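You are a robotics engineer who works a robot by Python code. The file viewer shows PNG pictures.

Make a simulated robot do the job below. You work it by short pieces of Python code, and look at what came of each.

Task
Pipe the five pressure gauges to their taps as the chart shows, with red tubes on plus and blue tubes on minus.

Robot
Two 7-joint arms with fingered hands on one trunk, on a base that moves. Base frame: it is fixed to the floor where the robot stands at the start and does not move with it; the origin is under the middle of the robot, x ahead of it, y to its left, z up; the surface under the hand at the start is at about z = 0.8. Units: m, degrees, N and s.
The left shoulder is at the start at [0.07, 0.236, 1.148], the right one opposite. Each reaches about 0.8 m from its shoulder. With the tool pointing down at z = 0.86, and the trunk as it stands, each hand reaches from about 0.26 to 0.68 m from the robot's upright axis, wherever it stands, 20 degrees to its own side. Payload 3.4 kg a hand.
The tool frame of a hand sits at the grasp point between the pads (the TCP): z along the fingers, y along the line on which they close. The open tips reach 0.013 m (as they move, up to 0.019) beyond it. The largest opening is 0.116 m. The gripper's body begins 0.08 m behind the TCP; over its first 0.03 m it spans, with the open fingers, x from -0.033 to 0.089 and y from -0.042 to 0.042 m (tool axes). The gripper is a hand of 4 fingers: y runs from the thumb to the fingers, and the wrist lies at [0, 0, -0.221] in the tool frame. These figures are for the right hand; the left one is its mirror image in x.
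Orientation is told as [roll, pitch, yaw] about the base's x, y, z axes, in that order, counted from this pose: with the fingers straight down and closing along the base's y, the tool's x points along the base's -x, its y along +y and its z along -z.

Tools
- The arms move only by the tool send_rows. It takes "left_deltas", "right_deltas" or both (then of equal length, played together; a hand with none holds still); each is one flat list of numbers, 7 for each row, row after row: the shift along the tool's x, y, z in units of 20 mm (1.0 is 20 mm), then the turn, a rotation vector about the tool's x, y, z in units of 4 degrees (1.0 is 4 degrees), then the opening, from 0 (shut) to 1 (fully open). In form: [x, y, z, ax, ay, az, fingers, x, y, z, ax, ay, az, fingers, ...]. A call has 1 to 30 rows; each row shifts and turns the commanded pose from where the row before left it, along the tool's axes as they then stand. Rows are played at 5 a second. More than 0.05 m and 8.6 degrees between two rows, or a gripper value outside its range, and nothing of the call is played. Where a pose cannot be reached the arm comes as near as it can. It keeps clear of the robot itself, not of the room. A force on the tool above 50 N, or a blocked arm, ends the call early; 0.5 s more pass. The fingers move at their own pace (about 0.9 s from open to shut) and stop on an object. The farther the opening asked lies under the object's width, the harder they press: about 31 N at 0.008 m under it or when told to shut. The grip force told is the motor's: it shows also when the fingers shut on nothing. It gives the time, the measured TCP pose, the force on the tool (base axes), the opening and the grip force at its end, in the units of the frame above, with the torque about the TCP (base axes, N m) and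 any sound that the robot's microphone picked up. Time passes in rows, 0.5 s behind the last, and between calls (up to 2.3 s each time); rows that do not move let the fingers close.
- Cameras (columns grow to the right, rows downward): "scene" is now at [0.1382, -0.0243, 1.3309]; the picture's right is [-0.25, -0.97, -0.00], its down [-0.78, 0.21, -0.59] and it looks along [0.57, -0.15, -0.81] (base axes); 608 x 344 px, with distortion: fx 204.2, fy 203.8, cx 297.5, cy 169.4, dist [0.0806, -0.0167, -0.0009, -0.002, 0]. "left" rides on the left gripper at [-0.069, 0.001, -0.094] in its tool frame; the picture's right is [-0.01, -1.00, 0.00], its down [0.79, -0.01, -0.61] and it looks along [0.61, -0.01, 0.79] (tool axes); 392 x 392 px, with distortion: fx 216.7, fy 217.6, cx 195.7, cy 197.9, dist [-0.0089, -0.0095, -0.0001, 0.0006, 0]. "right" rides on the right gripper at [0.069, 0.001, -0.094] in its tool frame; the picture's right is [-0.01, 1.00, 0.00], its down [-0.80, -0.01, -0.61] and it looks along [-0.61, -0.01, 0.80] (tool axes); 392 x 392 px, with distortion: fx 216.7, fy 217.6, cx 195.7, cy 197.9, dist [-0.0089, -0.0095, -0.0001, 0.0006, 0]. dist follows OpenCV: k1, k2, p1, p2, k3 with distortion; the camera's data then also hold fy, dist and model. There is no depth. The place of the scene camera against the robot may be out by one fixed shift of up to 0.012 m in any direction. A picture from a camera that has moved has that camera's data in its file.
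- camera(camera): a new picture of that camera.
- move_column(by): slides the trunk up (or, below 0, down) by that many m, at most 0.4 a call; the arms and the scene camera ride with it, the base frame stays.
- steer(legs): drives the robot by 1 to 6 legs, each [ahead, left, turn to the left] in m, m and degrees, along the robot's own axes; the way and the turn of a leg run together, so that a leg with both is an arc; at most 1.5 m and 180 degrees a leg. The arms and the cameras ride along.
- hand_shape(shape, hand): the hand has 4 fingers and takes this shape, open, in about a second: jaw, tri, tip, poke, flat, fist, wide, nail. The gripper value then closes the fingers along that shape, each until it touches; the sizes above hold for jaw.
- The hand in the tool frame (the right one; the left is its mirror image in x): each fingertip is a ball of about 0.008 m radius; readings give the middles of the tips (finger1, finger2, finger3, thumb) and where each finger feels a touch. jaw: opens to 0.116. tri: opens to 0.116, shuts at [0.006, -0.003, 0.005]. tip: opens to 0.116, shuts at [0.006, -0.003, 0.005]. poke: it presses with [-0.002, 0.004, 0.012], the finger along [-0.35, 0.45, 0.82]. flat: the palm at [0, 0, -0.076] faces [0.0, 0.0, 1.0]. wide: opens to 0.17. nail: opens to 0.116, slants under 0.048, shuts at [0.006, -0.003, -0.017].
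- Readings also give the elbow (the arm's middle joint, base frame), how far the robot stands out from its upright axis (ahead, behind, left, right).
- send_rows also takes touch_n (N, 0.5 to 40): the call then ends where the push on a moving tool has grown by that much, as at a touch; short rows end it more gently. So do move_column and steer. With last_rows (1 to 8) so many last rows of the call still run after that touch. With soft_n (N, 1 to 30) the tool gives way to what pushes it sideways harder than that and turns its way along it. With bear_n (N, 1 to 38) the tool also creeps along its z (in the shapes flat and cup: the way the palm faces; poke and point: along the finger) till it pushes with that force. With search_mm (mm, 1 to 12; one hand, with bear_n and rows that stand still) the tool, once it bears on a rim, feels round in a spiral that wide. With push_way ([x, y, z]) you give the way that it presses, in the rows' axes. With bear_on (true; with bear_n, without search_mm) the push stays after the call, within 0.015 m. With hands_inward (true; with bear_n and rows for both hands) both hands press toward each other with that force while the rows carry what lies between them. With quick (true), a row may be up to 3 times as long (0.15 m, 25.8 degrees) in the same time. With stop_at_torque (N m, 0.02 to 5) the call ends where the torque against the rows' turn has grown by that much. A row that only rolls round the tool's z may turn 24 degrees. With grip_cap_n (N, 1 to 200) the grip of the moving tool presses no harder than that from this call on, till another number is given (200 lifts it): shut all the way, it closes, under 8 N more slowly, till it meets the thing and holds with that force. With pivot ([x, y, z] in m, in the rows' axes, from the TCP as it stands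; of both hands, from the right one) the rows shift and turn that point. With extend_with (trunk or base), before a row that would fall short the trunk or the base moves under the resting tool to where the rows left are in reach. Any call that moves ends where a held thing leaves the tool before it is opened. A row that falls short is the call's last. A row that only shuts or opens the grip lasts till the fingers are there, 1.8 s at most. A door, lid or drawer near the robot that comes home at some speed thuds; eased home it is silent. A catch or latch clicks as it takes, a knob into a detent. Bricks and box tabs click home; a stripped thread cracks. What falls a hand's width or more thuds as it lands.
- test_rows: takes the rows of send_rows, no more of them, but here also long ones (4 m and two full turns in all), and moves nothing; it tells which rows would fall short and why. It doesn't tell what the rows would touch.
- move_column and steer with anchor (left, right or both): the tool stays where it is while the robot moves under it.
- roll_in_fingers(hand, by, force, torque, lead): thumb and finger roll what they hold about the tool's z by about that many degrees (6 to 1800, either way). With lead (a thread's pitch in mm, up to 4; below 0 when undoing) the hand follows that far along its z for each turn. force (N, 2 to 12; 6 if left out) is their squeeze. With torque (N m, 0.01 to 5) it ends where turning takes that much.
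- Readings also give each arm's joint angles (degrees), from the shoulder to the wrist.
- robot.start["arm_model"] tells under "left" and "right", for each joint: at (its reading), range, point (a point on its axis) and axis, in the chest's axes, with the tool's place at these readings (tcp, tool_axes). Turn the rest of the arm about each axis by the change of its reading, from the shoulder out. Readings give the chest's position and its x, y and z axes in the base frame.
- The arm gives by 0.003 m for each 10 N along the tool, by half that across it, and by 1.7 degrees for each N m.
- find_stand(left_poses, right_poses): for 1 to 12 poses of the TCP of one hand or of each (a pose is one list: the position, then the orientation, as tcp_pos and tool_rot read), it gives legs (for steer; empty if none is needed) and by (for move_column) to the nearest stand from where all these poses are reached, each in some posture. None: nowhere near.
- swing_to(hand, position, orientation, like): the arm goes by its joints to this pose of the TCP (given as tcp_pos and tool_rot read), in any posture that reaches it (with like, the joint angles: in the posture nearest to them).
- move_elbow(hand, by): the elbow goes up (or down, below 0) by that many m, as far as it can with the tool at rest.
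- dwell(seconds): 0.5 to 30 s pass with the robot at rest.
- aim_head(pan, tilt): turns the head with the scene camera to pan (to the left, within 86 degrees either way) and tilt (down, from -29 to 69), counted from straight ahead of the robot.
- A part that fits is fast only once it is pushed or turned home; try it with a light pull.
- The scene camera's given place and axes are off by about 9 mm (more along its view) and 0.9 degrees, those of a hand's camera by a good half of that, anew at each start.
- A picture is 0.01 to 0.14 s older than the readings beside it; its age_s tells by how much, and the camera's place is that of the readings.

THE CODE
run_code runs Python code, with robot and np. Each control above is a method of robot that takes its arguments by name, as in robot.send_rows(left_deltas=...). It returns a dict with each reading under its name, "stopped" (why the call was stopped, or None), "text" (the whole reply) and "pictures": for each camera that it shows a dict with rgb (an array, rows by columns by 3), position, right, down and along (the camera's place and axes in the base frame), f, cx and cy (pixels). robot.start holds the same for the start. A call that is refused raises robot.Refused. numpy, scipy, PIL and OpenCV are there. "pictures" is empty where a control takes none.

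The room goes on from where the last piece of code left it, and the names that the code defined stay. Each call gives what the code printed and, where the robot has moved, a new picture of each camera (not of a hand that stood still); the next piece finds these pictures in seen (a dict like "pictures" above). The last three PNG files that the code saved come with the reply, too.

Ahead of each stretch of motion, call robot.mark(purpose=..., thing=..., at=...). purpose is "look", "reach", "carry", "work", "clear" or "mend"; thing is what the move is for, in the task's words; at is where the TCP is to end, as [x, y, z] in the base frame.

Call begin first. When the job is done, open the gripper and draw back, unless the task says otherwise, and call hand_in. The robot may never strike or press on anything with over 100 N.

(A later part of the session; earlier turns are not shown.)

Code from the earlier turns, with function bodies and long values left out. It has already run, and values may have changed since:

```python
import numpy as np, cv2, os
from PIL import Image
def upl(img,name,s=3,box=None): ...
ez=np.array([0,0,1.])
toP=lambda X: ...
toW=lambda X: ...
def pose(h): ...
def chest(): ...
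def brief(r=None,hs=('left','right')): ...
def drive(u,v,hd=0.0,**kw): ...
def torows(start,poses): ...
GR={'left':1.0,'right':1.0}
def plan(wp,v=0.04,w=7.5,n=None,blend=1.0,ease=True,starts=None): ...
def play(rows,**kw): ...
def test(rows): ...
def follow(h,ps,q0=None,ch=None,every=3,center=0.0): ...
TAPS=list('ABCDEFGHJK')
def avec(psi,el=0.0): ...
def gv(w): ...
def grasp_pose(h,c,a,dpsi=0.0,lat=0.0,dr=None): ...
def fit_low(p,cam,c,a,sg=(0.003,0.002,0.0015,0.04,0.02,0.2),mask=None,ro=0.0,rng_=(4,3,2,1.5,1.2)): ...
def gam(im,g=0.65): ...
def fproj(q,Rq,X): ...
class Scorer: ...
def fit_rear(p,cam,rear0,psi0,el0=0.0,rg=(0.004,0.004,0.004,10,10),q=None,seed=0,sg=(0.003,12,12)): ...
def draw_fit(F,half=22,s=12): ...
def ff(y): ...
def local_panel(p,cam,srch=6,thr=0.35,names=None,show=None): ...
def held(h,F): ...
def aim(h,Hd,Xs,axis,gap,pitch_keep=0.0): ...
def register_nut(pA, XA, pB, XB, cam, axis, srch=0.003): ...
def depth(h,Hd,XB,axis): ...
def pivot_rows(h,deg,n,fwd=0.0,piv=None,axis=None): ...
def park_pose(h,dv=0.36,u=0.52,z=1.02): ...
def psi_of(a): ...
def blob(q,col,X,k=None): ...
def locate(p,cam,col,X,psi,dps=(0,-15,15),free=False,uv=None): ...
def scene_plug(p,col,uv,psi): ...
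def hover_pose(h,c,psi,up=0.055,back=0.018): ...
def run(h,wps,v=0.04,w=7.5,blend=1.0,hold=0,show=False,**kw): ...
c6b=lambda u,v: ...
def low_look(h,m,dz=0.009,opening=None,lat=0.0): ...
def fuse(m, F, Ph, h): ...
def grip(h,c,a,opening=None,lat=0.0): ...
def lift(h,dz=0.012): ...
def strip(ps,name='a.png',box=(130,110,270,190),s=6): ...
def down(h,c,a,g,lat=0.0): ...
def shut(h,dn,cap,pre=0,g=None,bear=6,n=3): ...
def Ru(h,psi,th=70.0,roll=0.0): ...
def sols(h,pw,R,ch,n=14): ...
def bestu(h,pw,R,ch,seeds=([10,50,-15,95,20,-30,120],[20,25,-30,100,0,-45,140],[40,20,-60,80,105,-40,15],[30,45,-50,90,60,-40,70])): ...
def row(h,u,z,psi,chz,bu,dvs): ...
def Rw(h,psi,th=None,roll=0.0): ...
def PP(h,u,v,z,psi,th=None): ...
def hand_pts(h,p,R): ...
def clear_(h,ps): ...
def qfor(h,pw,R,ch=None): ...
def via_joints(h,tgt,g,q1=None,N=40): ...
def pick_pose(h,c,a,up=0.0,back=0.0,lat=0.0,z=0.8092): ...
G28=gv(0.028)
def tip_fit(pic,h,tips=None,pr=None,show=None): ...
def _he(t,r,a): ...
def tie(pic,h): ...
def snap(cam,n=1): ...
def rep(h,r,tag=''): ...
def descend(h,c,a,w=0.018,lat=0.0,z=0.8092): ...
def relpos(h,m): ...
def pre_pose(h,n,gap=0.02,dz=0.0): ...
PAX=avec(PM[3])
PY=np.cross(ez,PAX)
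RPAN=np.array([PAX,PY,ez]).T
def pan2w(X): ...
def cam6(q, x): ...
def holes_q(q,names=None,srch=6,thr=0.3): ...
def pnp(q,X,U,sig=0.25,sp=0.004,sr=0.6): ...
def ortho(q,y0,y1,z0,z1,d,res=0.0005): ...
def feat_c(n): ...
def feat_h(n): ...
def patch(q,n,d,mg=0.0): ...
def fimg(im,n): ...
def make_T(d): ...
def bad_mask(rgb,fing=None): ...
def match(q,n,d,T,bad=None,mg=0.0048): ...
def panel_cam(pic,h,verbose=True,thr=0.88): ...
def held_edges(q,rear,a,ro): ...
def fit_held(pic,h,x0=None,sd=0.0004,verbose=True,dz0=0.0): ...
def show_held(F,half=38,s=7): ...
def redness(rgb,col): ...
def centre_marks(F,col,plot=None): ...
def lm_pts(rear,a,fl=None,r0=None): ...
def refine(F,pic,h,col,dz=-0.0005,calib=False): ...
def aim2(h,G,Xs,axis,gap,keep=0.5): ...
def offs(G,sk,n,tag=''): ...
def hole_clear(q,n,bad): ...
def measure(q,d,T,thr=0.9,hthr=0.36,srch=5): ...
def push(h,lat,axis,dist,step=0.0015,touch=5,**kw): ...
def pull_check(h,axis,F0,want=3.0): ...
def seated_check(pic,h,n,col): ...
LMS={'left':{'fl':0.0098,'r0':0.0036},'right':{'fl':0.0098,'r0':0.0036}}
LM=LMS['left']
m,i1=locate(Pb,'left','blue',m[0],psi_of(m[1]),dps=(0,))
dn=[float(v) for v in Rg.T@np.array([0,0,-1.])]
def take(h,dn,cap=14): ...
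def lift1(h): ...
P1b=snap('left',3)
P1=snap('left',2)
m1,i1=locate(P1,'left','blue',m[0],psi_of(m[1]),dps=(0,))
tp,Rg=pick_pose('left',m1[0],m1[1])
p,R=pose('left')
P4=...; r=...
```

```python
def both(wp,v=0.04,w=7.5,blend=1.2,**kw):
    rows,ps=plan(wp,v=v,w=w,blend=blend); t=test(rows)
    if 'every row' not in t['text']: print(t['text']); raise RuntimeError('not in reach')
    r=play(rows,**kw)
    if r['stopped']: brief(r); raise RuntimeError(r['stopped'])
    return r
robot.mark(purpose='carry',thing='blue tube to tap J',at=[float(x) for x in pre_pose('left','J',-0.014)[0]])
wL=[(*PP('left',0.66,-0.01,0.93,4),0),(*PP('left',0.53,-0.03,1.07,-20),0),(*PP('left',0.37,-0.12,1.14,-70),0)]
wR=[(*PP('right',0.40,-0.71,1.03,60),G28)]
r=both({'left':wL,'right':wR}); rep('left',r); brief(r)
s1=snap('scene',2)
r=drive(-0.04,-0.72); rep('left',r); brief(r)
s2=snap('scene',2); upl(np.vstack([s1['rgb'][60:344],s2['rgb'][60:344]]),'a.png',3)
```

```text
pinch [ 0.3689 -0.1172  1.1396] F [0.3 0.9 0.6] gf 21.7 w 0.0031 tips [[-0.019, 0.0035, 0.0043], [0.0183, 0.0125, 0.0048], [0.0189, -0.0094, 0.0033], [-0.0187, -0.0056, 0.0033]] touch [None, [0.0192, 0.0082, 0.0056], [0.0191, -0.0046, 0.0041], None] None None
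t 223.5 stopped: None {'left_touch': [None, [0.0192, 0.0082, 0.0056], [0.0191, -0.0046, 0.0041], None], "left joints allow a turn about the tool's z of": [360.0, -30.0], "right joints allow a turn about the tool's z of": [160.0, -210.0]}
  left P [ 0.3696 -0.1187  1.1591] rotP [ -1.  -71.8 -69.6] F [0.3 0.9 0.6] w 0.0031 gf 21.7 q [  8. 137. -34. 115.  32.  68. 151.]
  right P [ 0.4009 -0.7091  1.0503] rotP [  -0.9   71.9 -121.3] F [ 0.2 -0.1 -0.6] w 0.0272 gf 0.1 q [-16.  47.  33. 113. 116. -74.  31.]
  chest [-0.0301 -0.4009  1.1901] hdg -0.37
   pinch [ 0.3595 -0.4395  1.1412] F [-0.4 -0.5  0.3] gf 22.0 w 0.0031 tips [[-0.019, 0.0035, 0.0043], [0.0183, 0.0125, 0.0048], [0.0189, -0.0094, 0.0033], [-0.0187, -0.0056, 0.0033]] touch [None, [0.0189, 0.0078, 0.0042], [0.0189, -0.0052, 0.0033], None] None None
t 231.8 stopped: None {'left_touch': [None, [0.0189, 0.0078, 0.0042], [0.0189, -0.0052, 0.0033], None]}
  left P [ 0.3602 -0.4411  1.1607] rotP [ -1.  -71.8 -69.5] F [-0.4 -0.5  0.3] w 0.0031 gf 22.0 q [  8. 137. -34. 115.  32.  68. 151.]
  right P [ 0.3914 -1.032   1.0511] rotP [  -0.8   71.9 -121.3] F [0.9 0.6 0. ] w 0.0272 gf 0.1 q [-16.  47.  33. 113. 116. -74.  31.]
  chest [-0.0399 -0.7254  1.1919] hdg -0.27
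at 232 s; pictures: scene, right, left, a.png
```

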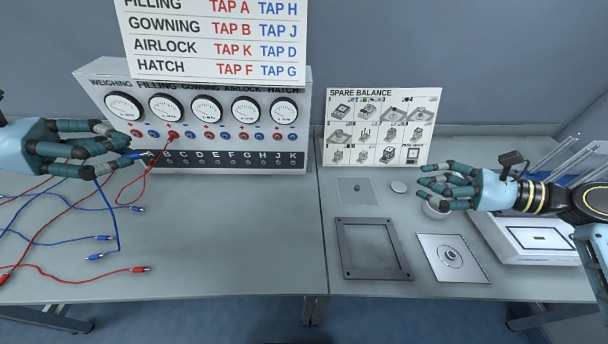

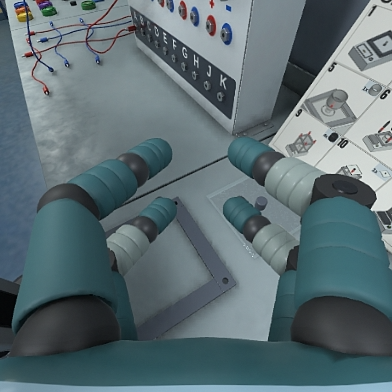

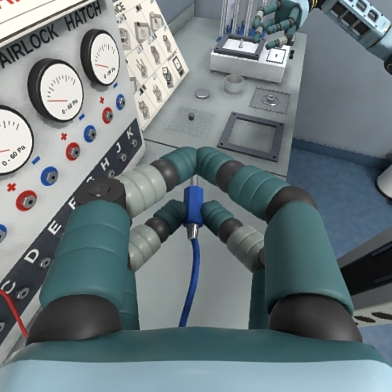

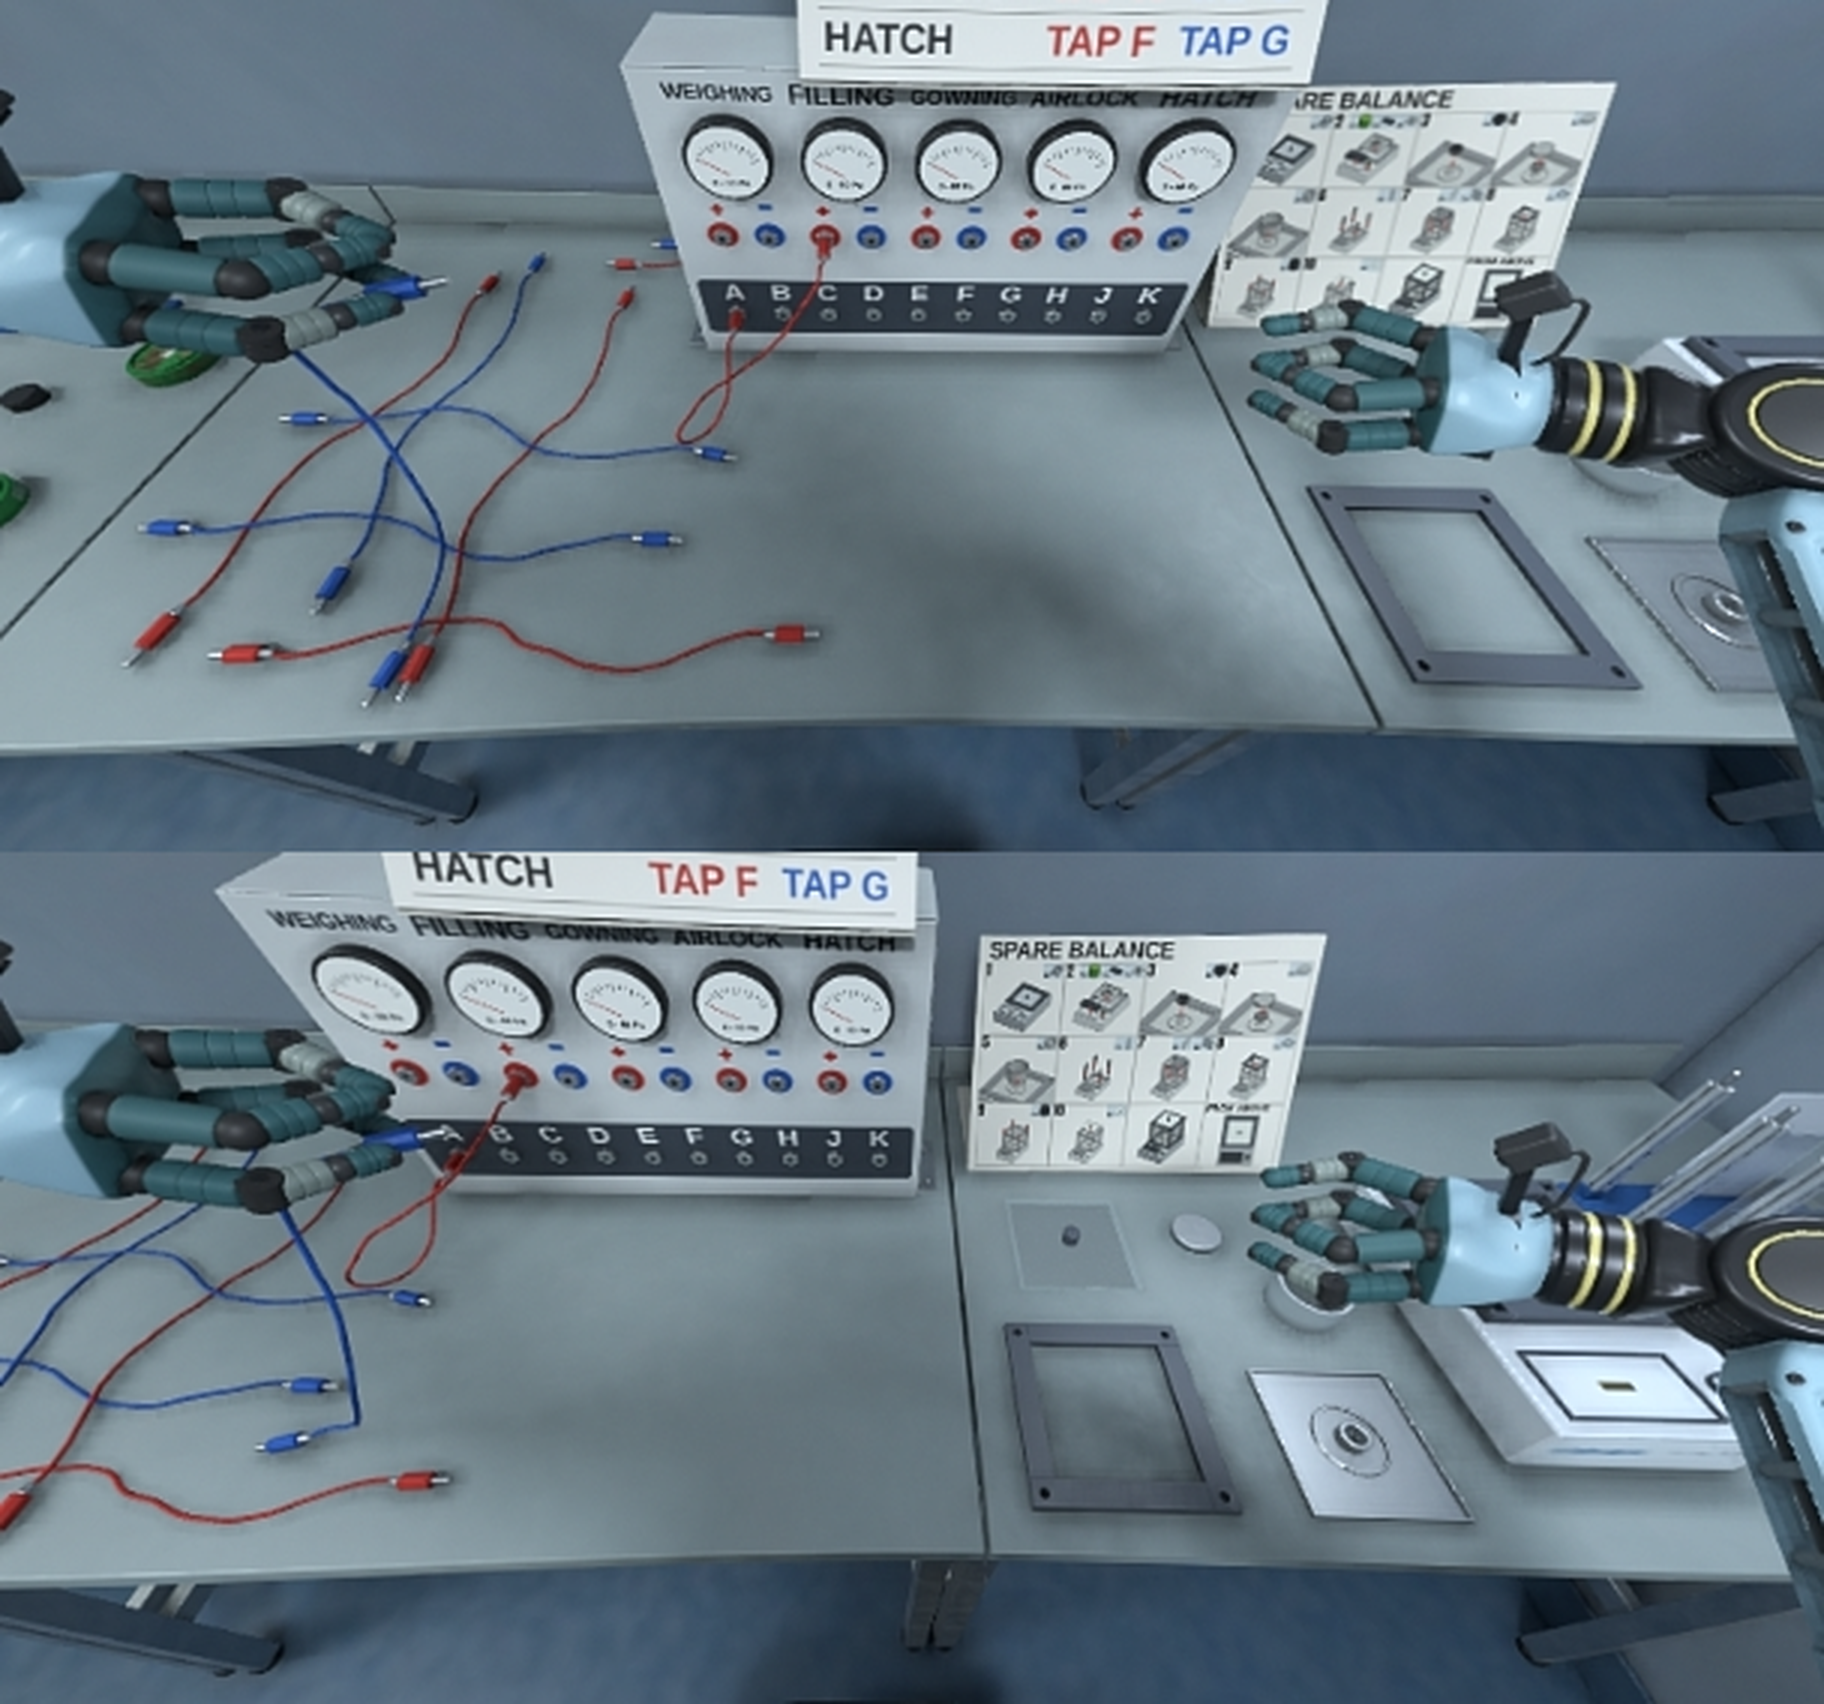

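```python
w=[(*PP('left',0.365,-0.62,1.0,-72),0),(*PP('left',0.385,-0.77,0.905,-60),0),(*PP('left',0.47,-0.71,0.885,-22),0),(*pre_pose('left','J',0.018,0.0005),0)]
rows,ps=plan({'left':w},v=0.04,w=7,blend=1.5); follow('left',ps['left'],every=2,center=0.02); print(test(rows)['text'])
```

```text
0 [ 0.36  -0.452  1.152] [  8. 135. -33. 117.  31.  65. 151.] e 0.000 0.0 wr [ 0.29 -0.25  1.22] el [ 0.03 -0.28  1.37]
    2 [ 0.362 -0.506  1.11 ] [  3. 129. -27. 124.  32.  52. 146.] e 0.000 0.0 wr [ 0.29 -0.31  1.18] el [ 0.05 -0.27  1.36]
    4 [ 0.364 -0.567  1.062] [-13. 122. -13. 129.  34.  38. 138.] e 0.000 0.0 wr [ 0.3  -0.37  1.13] el [ 0.09 -0.25  1.32]
    6 [ 0.367 -0.63   1.015] [-43. 117.  14. 130.  45.  24. 123.] e 0.000 0.0 wr [ 0.3  -0.43  1.08] el [ 0.14 -0.25  1.27]
    8 [ 0.375 -0.695  0.973] [-63. 134.  27. 129. 101.  28.  72.] e 0.000 0.0 wr [ 0.29 -0.5   1.04] el [ 0.22 -0.3   1.26]
    10 [ 0.386 -0.753  0.934] [-63. 144.  29. 130. 125.  33.  59.] e 0.045 3.2 wr [ 0.28 -0.54  1.05] el [ 0.25 -0.34  1.27]
    12 [ 0.412 -0.753  0.919] [-63. 144.  30. 131. 142.  38.  49.] e 0.067 5.3 wr [ 0.28 -0.55  1.05] el [ 0.25 -0.34  1.27]
    14 [ 0.442 -0.731  0.911] [-63. 144.  31. 131. 156.  45.  44.] e 0.077 7.0 wr [ 0.28 -0.55  1.05] el [ 0.25 -0.34  1.27]
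    16 [ 0.48  -0.709  0.904] [-63. 144.  30. 129. 161.  51.  46.] e 0.090 9.3 wr [ 0.29 -0.54  1.05] el [ 0.25 -0.34  1.27]
    18 [ 0.54  -0.687  0.899] [-63. 144.  27. 122. 161.  51.  53.] e 0.112 14.3 wr [ 0.32 -0.52  1.04] el [ 0.24 -0.34  1.27]
    20 [ 0.576 -0.675  0.895] [-63. 144.  26. 118. 161.  50.  57.] e 0.126 18.0 wr [ 0.34 -0.51  1.04] el [ 0.24 -0.34  1.27]
left hand would fall short: row 11, 12, 13, 14, 15, 16, 17, 18, 19, 20, 21 (row 11: joint 1, 2 at its end (1 is at the shoulder); short by 0.035 m and 3.0 degrees; another posture of the arm reaches the last pose; with extend_with the robot looks for a place from which the rows are in reach)
left fingertips at the last pose, as now bent (base frame): [[0.524, -0.721, 0.912], [0.514, -0.712, 0.876], [0.511, -0.734, 0.876], [0.522, -0.731, 0.912]]
at 232 s; pictures: scene
```

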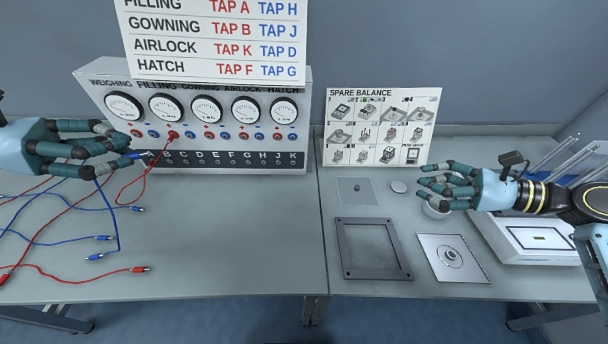

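```python
def tryw(h,w,v=0.04,wd=7,blend=1.5,every=0):
    rows,ps=plan({h:w},v=v,w=wd,blend=blend); o=follow(h,ps[h],every=every,center=0.05); t=test(rows)['text'].split('\n')[0]
    print(len(rows[h]),'rows; end q',o[-1][0].round(0),'max e %.3f'%max(x[1] for x in o),'|',t[:150]); return rows
end=(*pre_pose('left','J',0.018,0.0005),0)
for a,b,c in(((0.40,-0.50,1.0,-55),(0.41,-0.66,0.92,-50),(0.42,-0.76,0.90,-45)),
             ((0.42,-0.48,0.98,-45),(0.42,-0.62,0.91,-45),(0.43,-0.76,0.89,-40)),
             ((0.44,-0.47,1.02,-30),(0.44,-0.62,0.93,-30),(0.44,-0.76,0.89,-35)),
             ((0.37,-0.46,0.95,-70),(0.38,-0.62,0.90,-65),(0.40,-0.77,0.89,-55))):
    tryw('left',[(*PP('left',*x),0) for x in(a,b,c)]+[end])
```

```text
20 rows; end q [-63. 144.  26. 118. 161.  50.  57.] max e 0.126 | every row is in reach
20 rows; end q [  8.  -9. -25.  91. -45. -39. 132.] max e 0.000 | every row is in reach
21 rows; end q [-63. 144.  26. 118. 161.  50.  57.] max e 0.126 | left hand would fall short: row 12, 13, 14, 15, 16, 17, 18, 19, 20, 21 (row 12: joint 1, 2 at its end (1 is at the shoulder); short by 0.011 m and 0.0
23 rows; end q [-63. 144.  26. 118. 161.  50.  57.] max e 0.126 | every row is in reach
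at 232 s; pictures: scene
```

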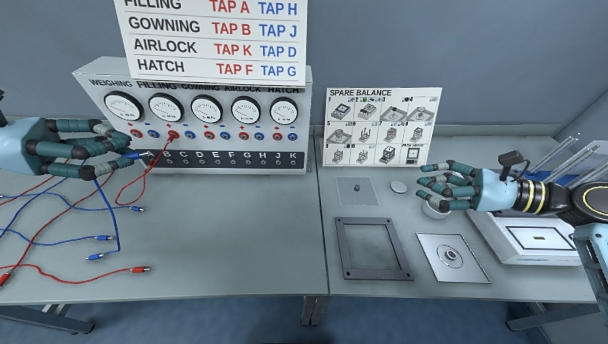

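```python
w=[(*PP('left',*x),0) for x in((0.42,-0.48,0.98,-45),(0.415,-0.62,0.91,-48),(0.41,-0.82,0.89,-50),(0.48,-0.73,0.885,-20))]+[end]
rows=tryw('left',w)
if 'every row' in test(rows)['text']:
    r=play(rows); rep('left',r); brief(r,['left'])
    A1=snap('left',4); upl(A1['rgb'],'a.png',2)
    F1=fit_held(A1,'left'); G1=refine(F1,A1,'left','blue'); sk1,ax1,q1,_=panel_cam(A1,'left'); offs(G1,sk1,'J')
```

```text
23 rows; end q [  8.  -8. -25.  91. -45. -39. 132.] max e 0.000 | every row is in reach
   pinch [ 0.5742 -0.6723  0.8747] F [ 0.1 -0.4  0.3] gf 22.0 w 0.0032 tips [[-0.019, 0.0035, 0.0043], [0.019, 0.0108, 0.0047], [0.0189, -0.0094, 0.0033], [-0.0187, -0.0056, 0.0033]] touch [None, [0.0186, 0.0071, 0.0037], [0.019, -0.0052, 0.0039], None] None None
t 238.8 stopped: None {'left_touch': [None, [0.0186, 0.0071, 0.0037], [0.019, -0.0052, 0.0039], None], "left joints allow a turn about the tool's z of": [360.0, 0.0]}
  left P [ 0.5757 -0.6723  0.8942] rotP [  0.  -72.1   0.3] F [ 0.1 -0.4  0.3] w 0.0032 gf 22.0 q [  8.  -7. -26.  92. -45. -40. 133.]
  chest [-0.0401 -0.7277  1.1921] hdg -0.26
  held: dr 0.0078 lat 0.0012 dz -0.0001 yaw -1.0 el -0.4 roll 0.8 tipT [0.0096 0.0006 0.0345] res [-0.01, -0.02, 0.34, 0.13, -0.08, 0.12, -0.16, 0.43]
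  refined: dr 0.0080 el 4.2 tipT [0.0078 0.0007 0.0335] res [-0.03  0.18 -0.03]
  panel fit [-0.0008 -0.0011  0.0017 -0.0015 -0.002  -0.0036] {'tG': [-0.1, -0.1], 'tH': [-0.1, -0.1], 'tJ': [0.0, 0.1], 'tK': [-0.0, -0.0], 'hG': [0.2, 0.0], 'hH': [0.1, 0.1], 'hK': [-0.0, 0.0]}
   tip from mouth: depth -19.3 left 1.5 up 3.0 mm; yaw -1.0 el 4.2
at 239 s; pictures: scene, left, a.png
```

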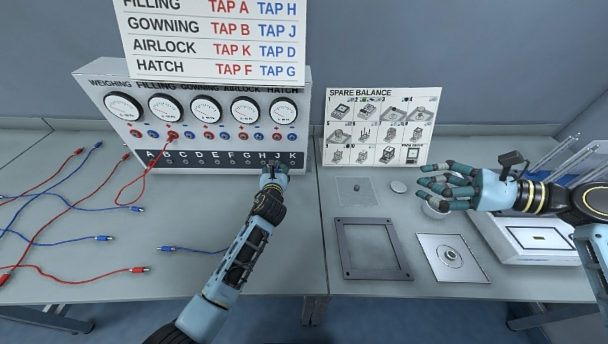

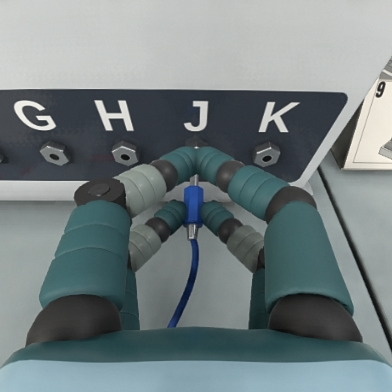

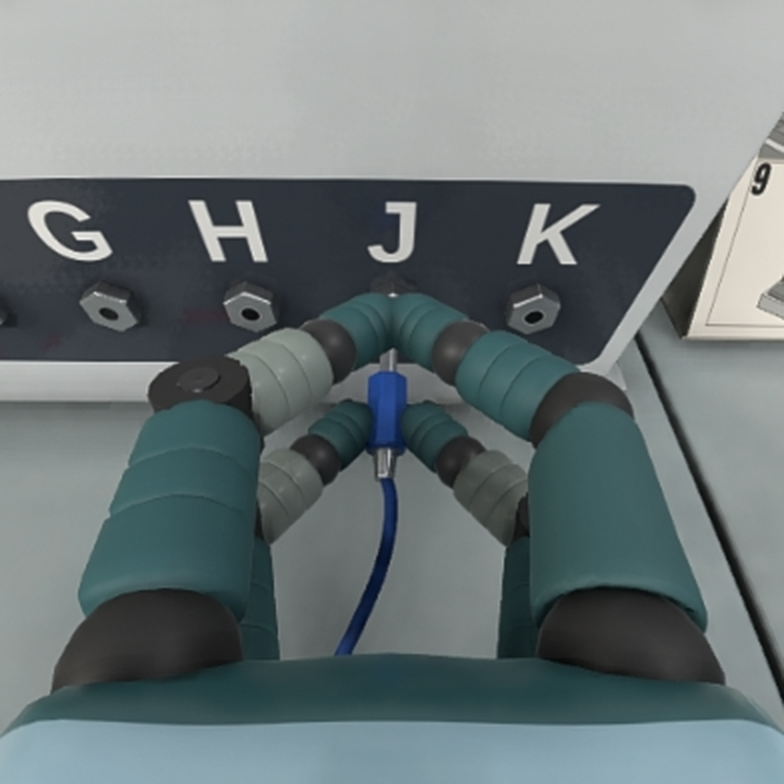

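```python
strip([P4,A1],box=(170,165,220,250),s=12)
for nm,p_ in(('P4',P4),('A1',A1)):
    F=fit_held(p_,'left',verbose=False); o=centre_marks(F,'blue'); print(nm,[(x[0].round(2).tolist(),round(x[2])) for x in o],'len',round(o[1][0][1]-o[0][0][1],2),round(o[2][0][1]-o[0][0][1],2))
    x=int(round(o[2][0][0])); print(np.c_[np.arange(230,245),p_['rgb'][230:245,x],redness(p_['rgb'],'blue')[230:245,x].round()].astype(int).T)
```

```text
P4 [([192.61, 186.33], 48), ([193.17, 222.15], 33), ([193.4, 237.81], 31)] len 35.82 51.48
[[230 231 232 233 234 235 236 237 238 239 240 241 242 243 244]
 [ 52  54  54  56  55  55  68  74  27  12  16  18  20  22  24]
 [ 58  60  62  64  63  64  76  84  40  26  30  33  34  36  36]
 [ 63  66  68  69  68  68  84  96  60  52  58  61  60  60  56]
 [  8   9  10   9   9   9  11  15  32  47  46  45  42  38  33]]
A1 [([193.33, 185.26], 47), ([192.19, 222.74], 40), ([191.73, 238.77], 33)] len 37.48 53.51
[[230 231 232 233 234 235 236 237 238 239 240 241 242 243 244]
 [118 120 124 128 131 134 142 168 122  37  24  28  26  25  26]
 [122 123 128 131 135 138 146 172 128  48  39  44  44  43  44]
 [122 125 130 134 137 140 148 175 139  71  71  81  80  78  79]
 [  1   3   3   3   3   3   3   3  10  31  46  49  49  49  48]]
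at 239 s; pictures: a.png
```

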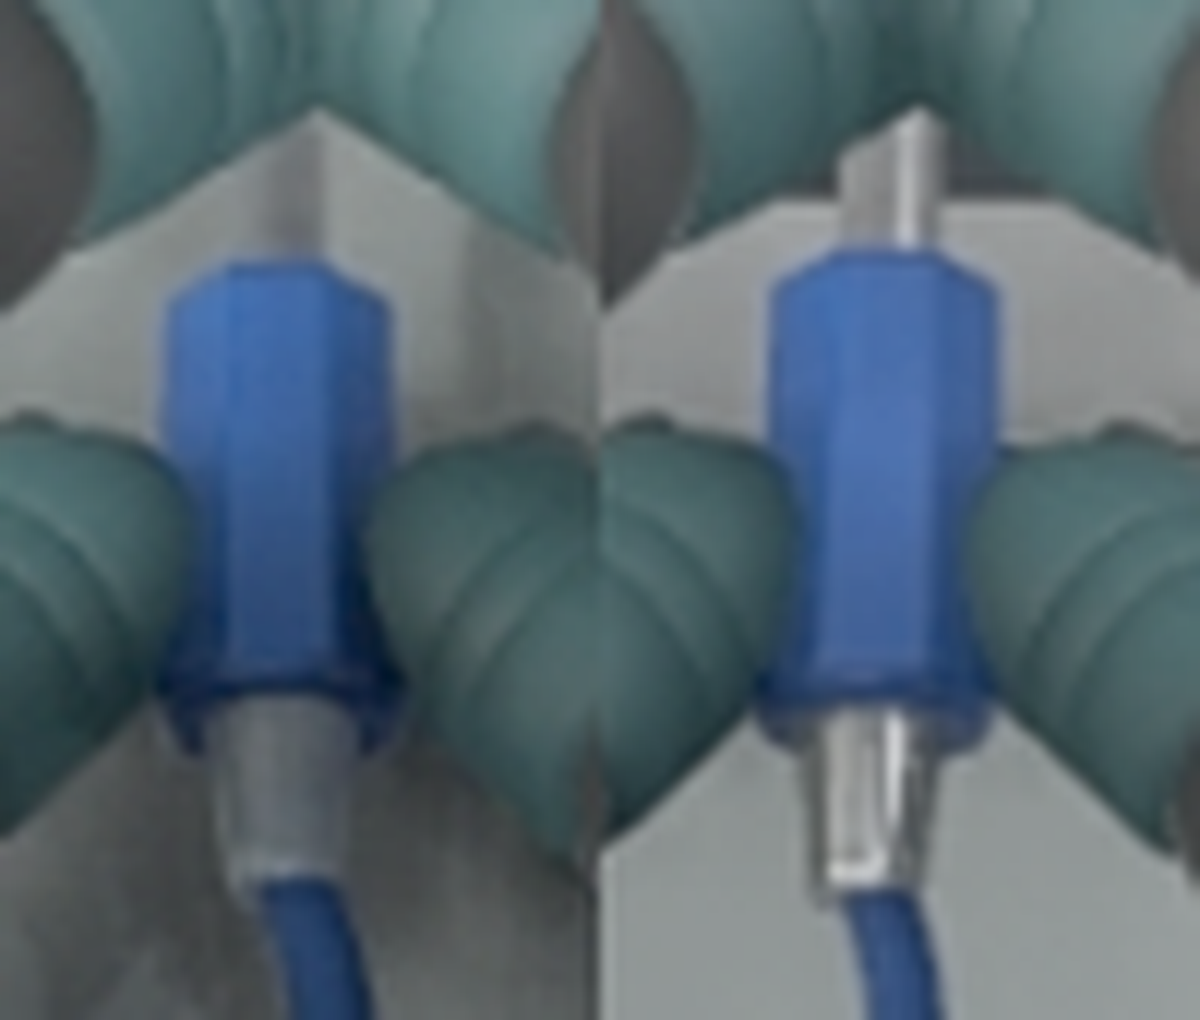

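```python
def see(h,n,col,x0=None,tag=''):
    global LM
    LM=LMS[h]; A=snap(h,4); F=fit_held(A,h,x0,verbose=False); G=refine(F,A,h,col); sk_,ax_,q_,FF=panel_cam(A,h); d=offs(G,sk_,n,tag)
    return dict(A=A,F=F,G=G,sk=sk_,ax=ax_,d=d,nf=len(FF))
def line_up(h,n,col,V,keep=0.6,gap=0.003):
    tp,Rn=aim2(h,V['G'],V['sk'](n),V['ax'],gap,keep); rows,ps=plan({h:[(tp,Rn,0)]},n=3,ease=False); r=play(rows)
    return see(h,n,col,V['F']['x'],'lined')
def pull(h,axis,want=3.0,n=5):
    p,R=pose(h); r=play({h:np.zeros((n,7))},bear_n=want,push_way=[float(x) for x in -R.T@axis])
    print('  pull: moved',((pose(h)[0]-p)@RPAN*1000).round(1),'F',toP(r[h+'_contact_force']).round(1),r['stopped'],r.get('heard')); return r
def insert(h,n,col,V):
    d=V['d']; robot.mark(purpose='work',thing='%s tube plug into %s'%(col,('tap '+n) if n in TAPS else 'gauge port '+n),at=[float(x) for x in pre_pose(h,n,-0.014)[0]])
    r=push(h,-(PY*d[1]+ez*d[2])*0.9,V['ax'],-d[0]+0.0065,touch=5); V3=see(h,n,col,V['F']['x'],'entered')
    if V3['d'][0]<0.003 or r['stopped']: print('  NOT IN'); return V3,None
    up=np.clip(np.radians(V3['G']['el'])*0.02,-0.0012,0.0015) if abs(V3['G']['el'])>1.5 else 0.0
    r=push(h,ez*up,V['ax'],0.0205-V3['d'][0],touch=18); V4=see(h,n,col,V3['F']['x'],'pushed'); V4['heard']=r.get('heard')
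    return V3,V4
V1=dict(A=A1,F=F1,G=G1,sk=sk1,ax=ax1); V2=line_up('left','J','blue',V1)
if np.abs(V2['d'][1:]).max()<0.0025:
    V3,V4=insert('left','J','blue',V2)
    if V4 and V4['heard']: r=pull('left',V4['ax']); V5=see('left','J','blue',V4['F']['x'],'pulled')
    strip([V['A'] for V in(V2,V3,V4) if V],box=(135,130,255,260),s=5)
```

```text
refined: dr 0.0080 el 3.0 tipT [0.0076 0.0006 0.0335] res [-0.02  0.12 -0.02]
  panel fit [-0.0016 -0.0008  0.0006 -0.0012 -0.0006 -0.0015] {'tG': [-0.1, -0.1], 'tH': [-0.1, -0.1], 'tJ': [0.1, 0.2], 'tK': [-0.0, -0.0], 'hG': [0.3, 0.1]}
  lined tip from mouth: depth -2.7 left -1.5 up 1.4 mm; yaw -0.2 el 3.0
  push: moved [ 7.  -0.1 -1.6] F [-1.3  0.2 -0.2] gf 21.2 stopped in row 9 (left hand): the force on the tool changed by as much as was asked; the commanded pose now lies on the row's line, as far along as the tool got None
  refined: dr 0.0081 el 3.2 tipT [0.0074 0.0013 0.0334] res [-0.02  0.1  -0.01]
  panel fit [-0.0012  0.0005 -0.     -0.0019 -0.0011 -0.0043] {'tG': [-0.0, -0.0], 'tH': [-0.0, -0.0], 'tK': [0.0, 0.0], 'hG': [0.1, 0.0]}
  entered tip from mouth: depth 4.6 left 0.3 up -0.6 mm; yaw 1.3 el 3.2
  NOT IN
at 243 s; pictures: scene, left, a.png
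```

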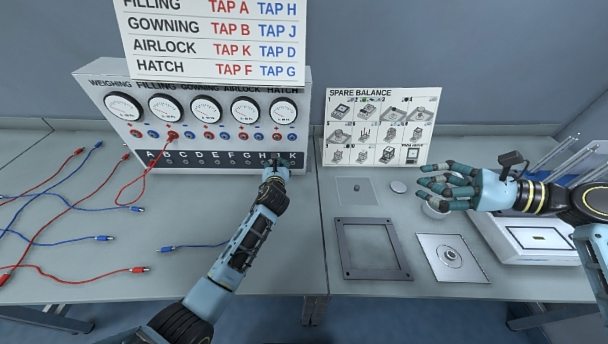

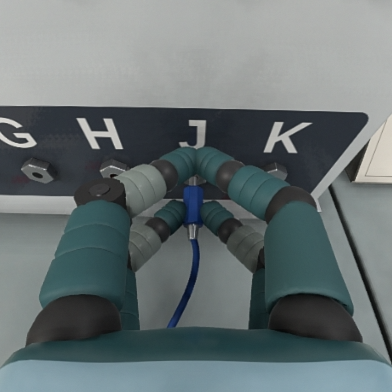

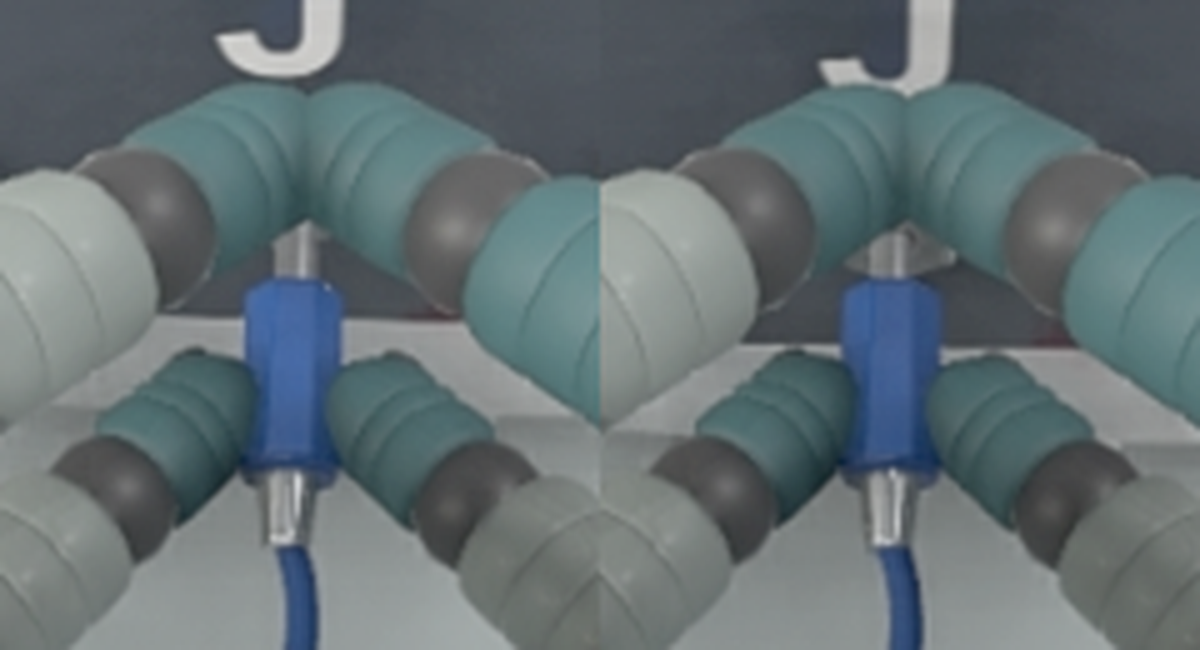

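```python
def home(h,n,col,V3):
    G=V3['G']; pin_off=((G['rear']+G['a']*G['dr'])-V3['sk'](n))@RPAN     # pinch line against the socket's axis
    lat=-np.clip(pin_off[1],-0.001,0.001)*PY*0.7-np.clip(pin_off[2],-0.0018,0.0018)*ez*0.7
    r=push(h,lat,V3['ax'],0.021-V3['d'][0],touch=18); V4=see(h,n,col,V3['F']['x'],'pushed'); V4['heard']=r.get('heard'); return V4
V4=home('left','J','blue',V3)
if V4['heard']: r=pull('left',V4['ax']); V5=see('left','J','blue',V4['F']['x'],'pulled'); strip([V4['A'],V5['A']],box=(135,130,255,260),s=5)
```

```text
push: moved [10.9 -0.3  1.6] F [-14.3   1.4   1.1] gf 22.0 None snap
  refined: dr 0.0073 el 16.3 tipT [0.0007 0.0014 0.0304] res [-0.3   0.18  0.41]
  panel fit [-0.0012  0.0013  0.     -0.0033  0.0041 -0.007 ] {'tH': [-0.0, -0.2], 'tK': [-0.0, 0.0], 'hG': [0.1, 0.1]}
  pushed tip from mouth: depth 14.2 left 0.5 up 7.8 mm; yaw 1.8 el 16.3
  pull: moved [-3.4  0.9 -1.5] F [6.6 0.4 1.9] None None
  refined: dr 0.0061 el 14.5 tipT [0.0011 0.0014 0.0322] res [-0.17  0.65 -0.02]
  panel fit [-0.0003 -0.0002  0.001  -0.0003 -0.0001 -0.0012] {'tH': [-0.0, -0.0], 'tK': [0.0, 0.0], 'hG': [0.0, 0.0]}
  pulled tip from mouth: depth 13.9 left 0.7 up 6.9 mm; yaw 2.6 el 14.5
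at 247 s; pictures: scene, left, a.png
```

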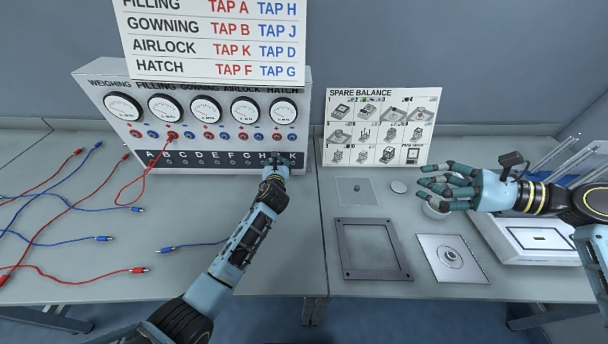

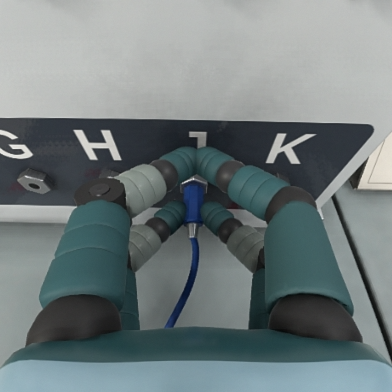

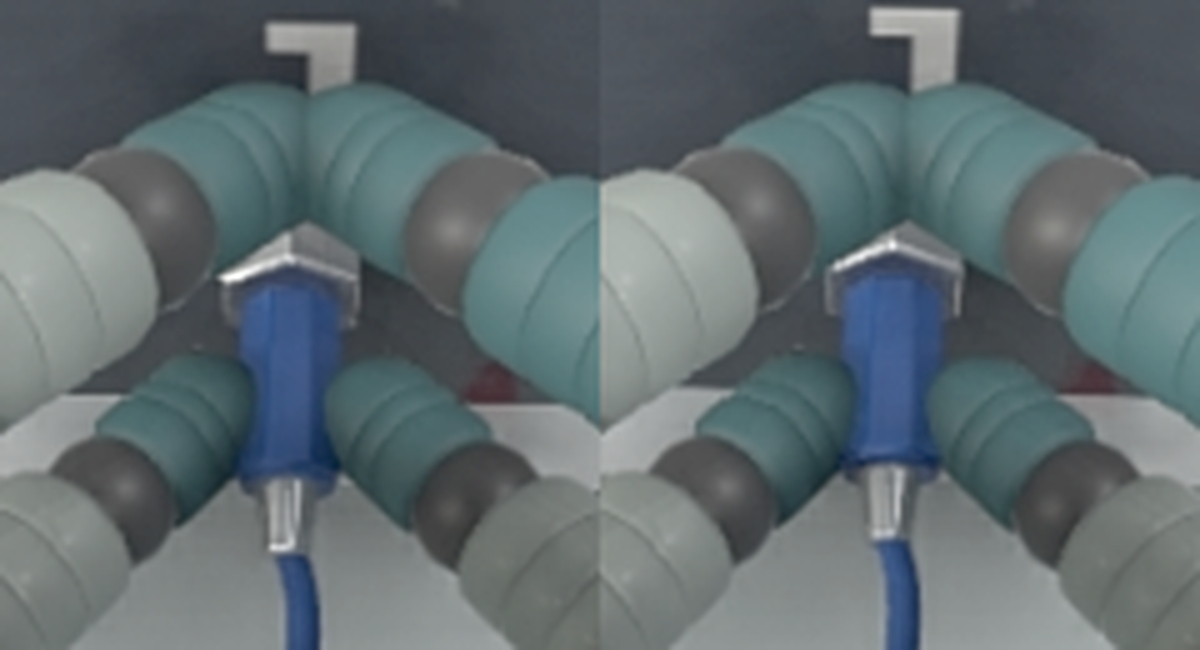

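```python
def basev(): return toP(chest()[0])[1]
def let_go(h,n,wps,other=None,w=0.022,back=0.07,**kw):
    robot.mark(purpose='clear',thing='tube plug in %s'%(('tap '+n) if n in TAPS else 'gauge port '+n),at=[float(x) for x in wps[-1][0]])
    p,R=pose(h); g=gv(w); wp={h:[(p-PAX*back+ez*0.012,R,g)]+wps}
    if other: wp.update(other)
    g0=GR[h]; GR[h]=g; rows,ps=plan(wp,v=0.04,w=7.5,blend=1.0,**kw); GR[h]=g0
    rows={k:np.r_[[[0]*6+[g if k==h else GR[k]]]*2,rows[k]] for k in rows}
    t=test(rows)
    if 'every row' not in t['text']: print(t['text']); raise RuntimeError('not in reach')
    r=play(rows)
    if r['stopped']: brief(r); raise RuntimeError(r['stopped'])
    return r
bv=basev()
r=let_go('left','J',[(*PP('left',0.44,bv+0.12,0.95,-25),G28),(*PP('left',0.42,bv+0.27,1.02,-35),G28)],other={'right':[(*PP('right',0.42,bv-0.13,0.99,80),G28)]}); brief(r)
s=snap('scene',3); upl(s['rgb'][60:344],'a.png',3)
```

```text
t 252.8 stopped: None {"left joints allow a turn about the tool's z of": [230.0, -110.0], "right joints allow a turn about the tool's z of": [150.0, -200.0]}
  left P [ 0.4197 -0.4573  1.0389] rotP [ -0.3 -71.7 -34.7] F [ 0.4 -0.9  0. ] w 0.0274 gf 0.0 q [-60.  66.  47. 134. 101. -18.  59.]
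  right P [ 0.42   -0.8525  1.0089] rotP [  -0.5   71.8 -100.3] F [-0.8 -0.4 -0.8] w 0.0272 gf 0.0 q [ 13.  42. -10. 108. 107. -70.  30.]
  chest [-0.04   -0.725   1.1929] hdg -0.26
at 253 s; pictures: scene, right, left, a.png
```

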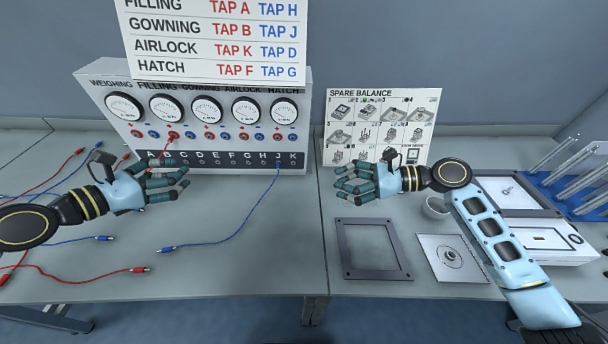

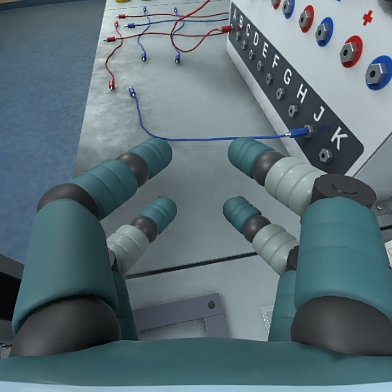

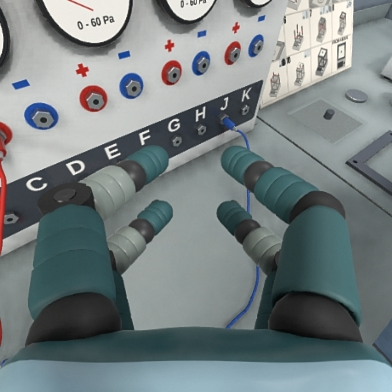

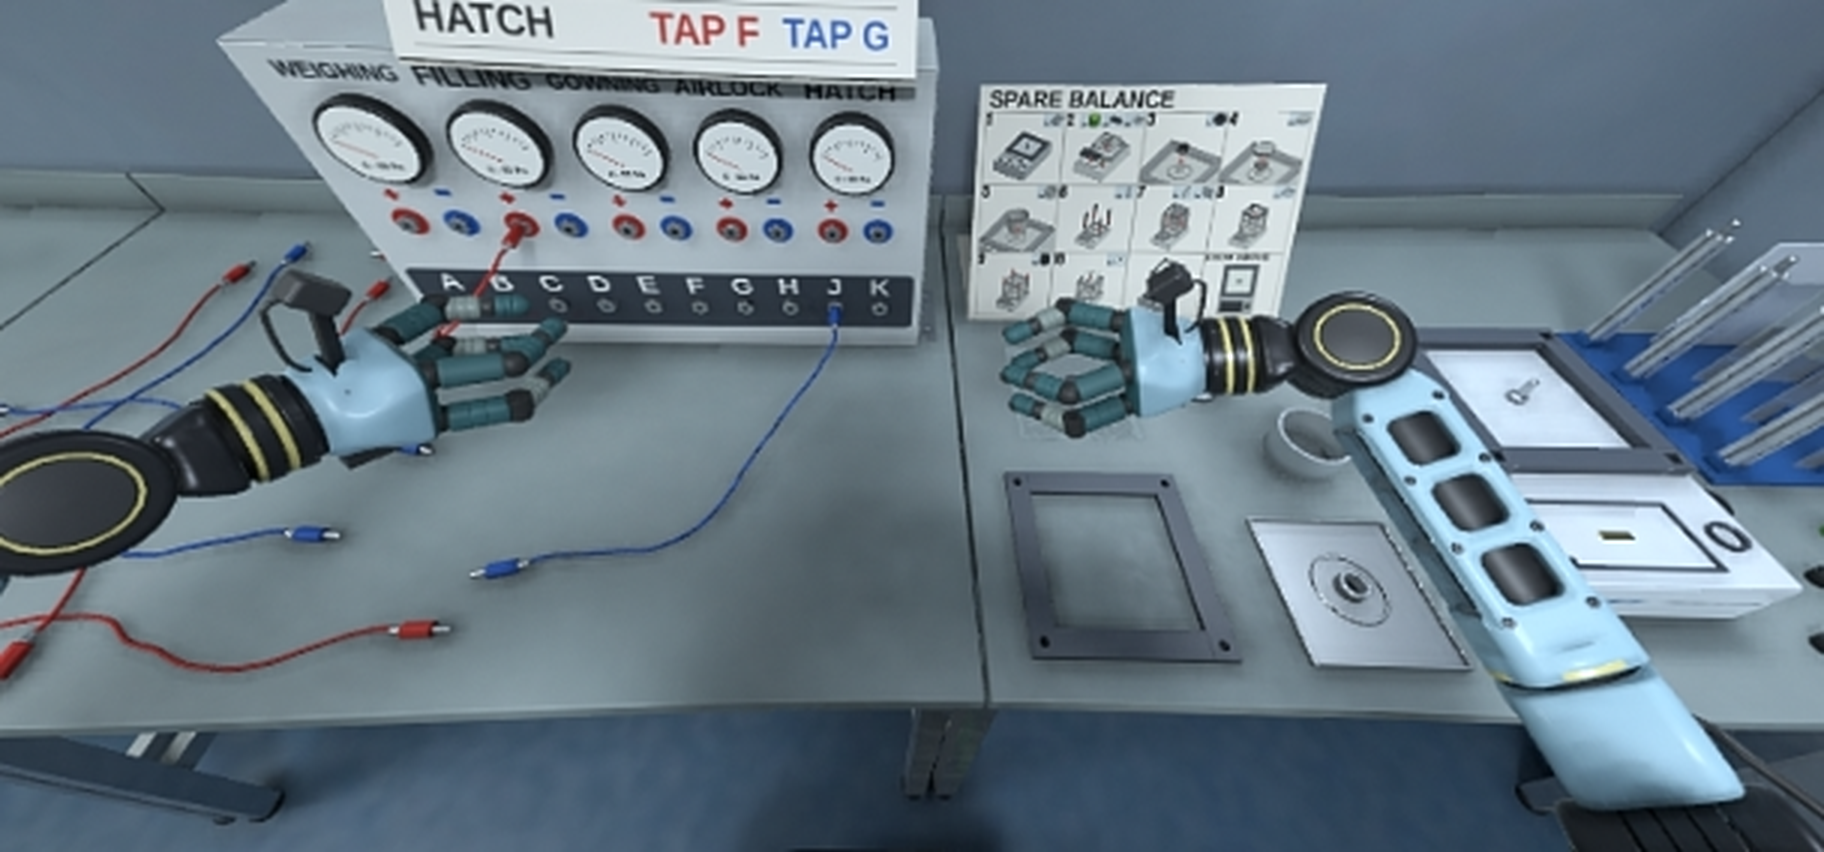

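```python
cB=toW([0.519,0.226,0.8077]); aB=avec(np.radians(90))
robot.mark(purpose='reach',thing='second blue tube, left plug',at=[float(x) for x in pick_pose('right',cB,aB)[0]])
r=drive(-0.03,0.10); brief(r)
s=snap('scene',3); upl(s['rgb'][60:344],'a.png',3); Rr=snap('right',3); upl(Rr['rgb'],'b.png',3)
```

```text
t 257.8 stopped: None {}
  left P [0.4374 0.366  1.0384] rotP [ -1.3 -71.8 -34.6] F [-0.4  0.1  0.4] w 0.0274 gf 0.1 q [-60.  66.  47. 134. 102. -18.  58.]
  right P [ 0.4323 -0.0291  1.01  ] rotP [  -0.6   71.7 -101. ] F [ 0.1  0.3 -0.4] w 0.0272 gf 0.0 q [ 13.  42. -10. 108. 107. -70.  30.]
  chest [-0.0257  0.1038  1.1921] hdg -0.93
at 258 s; pictures: scene, right, left, a.png, b.png
```

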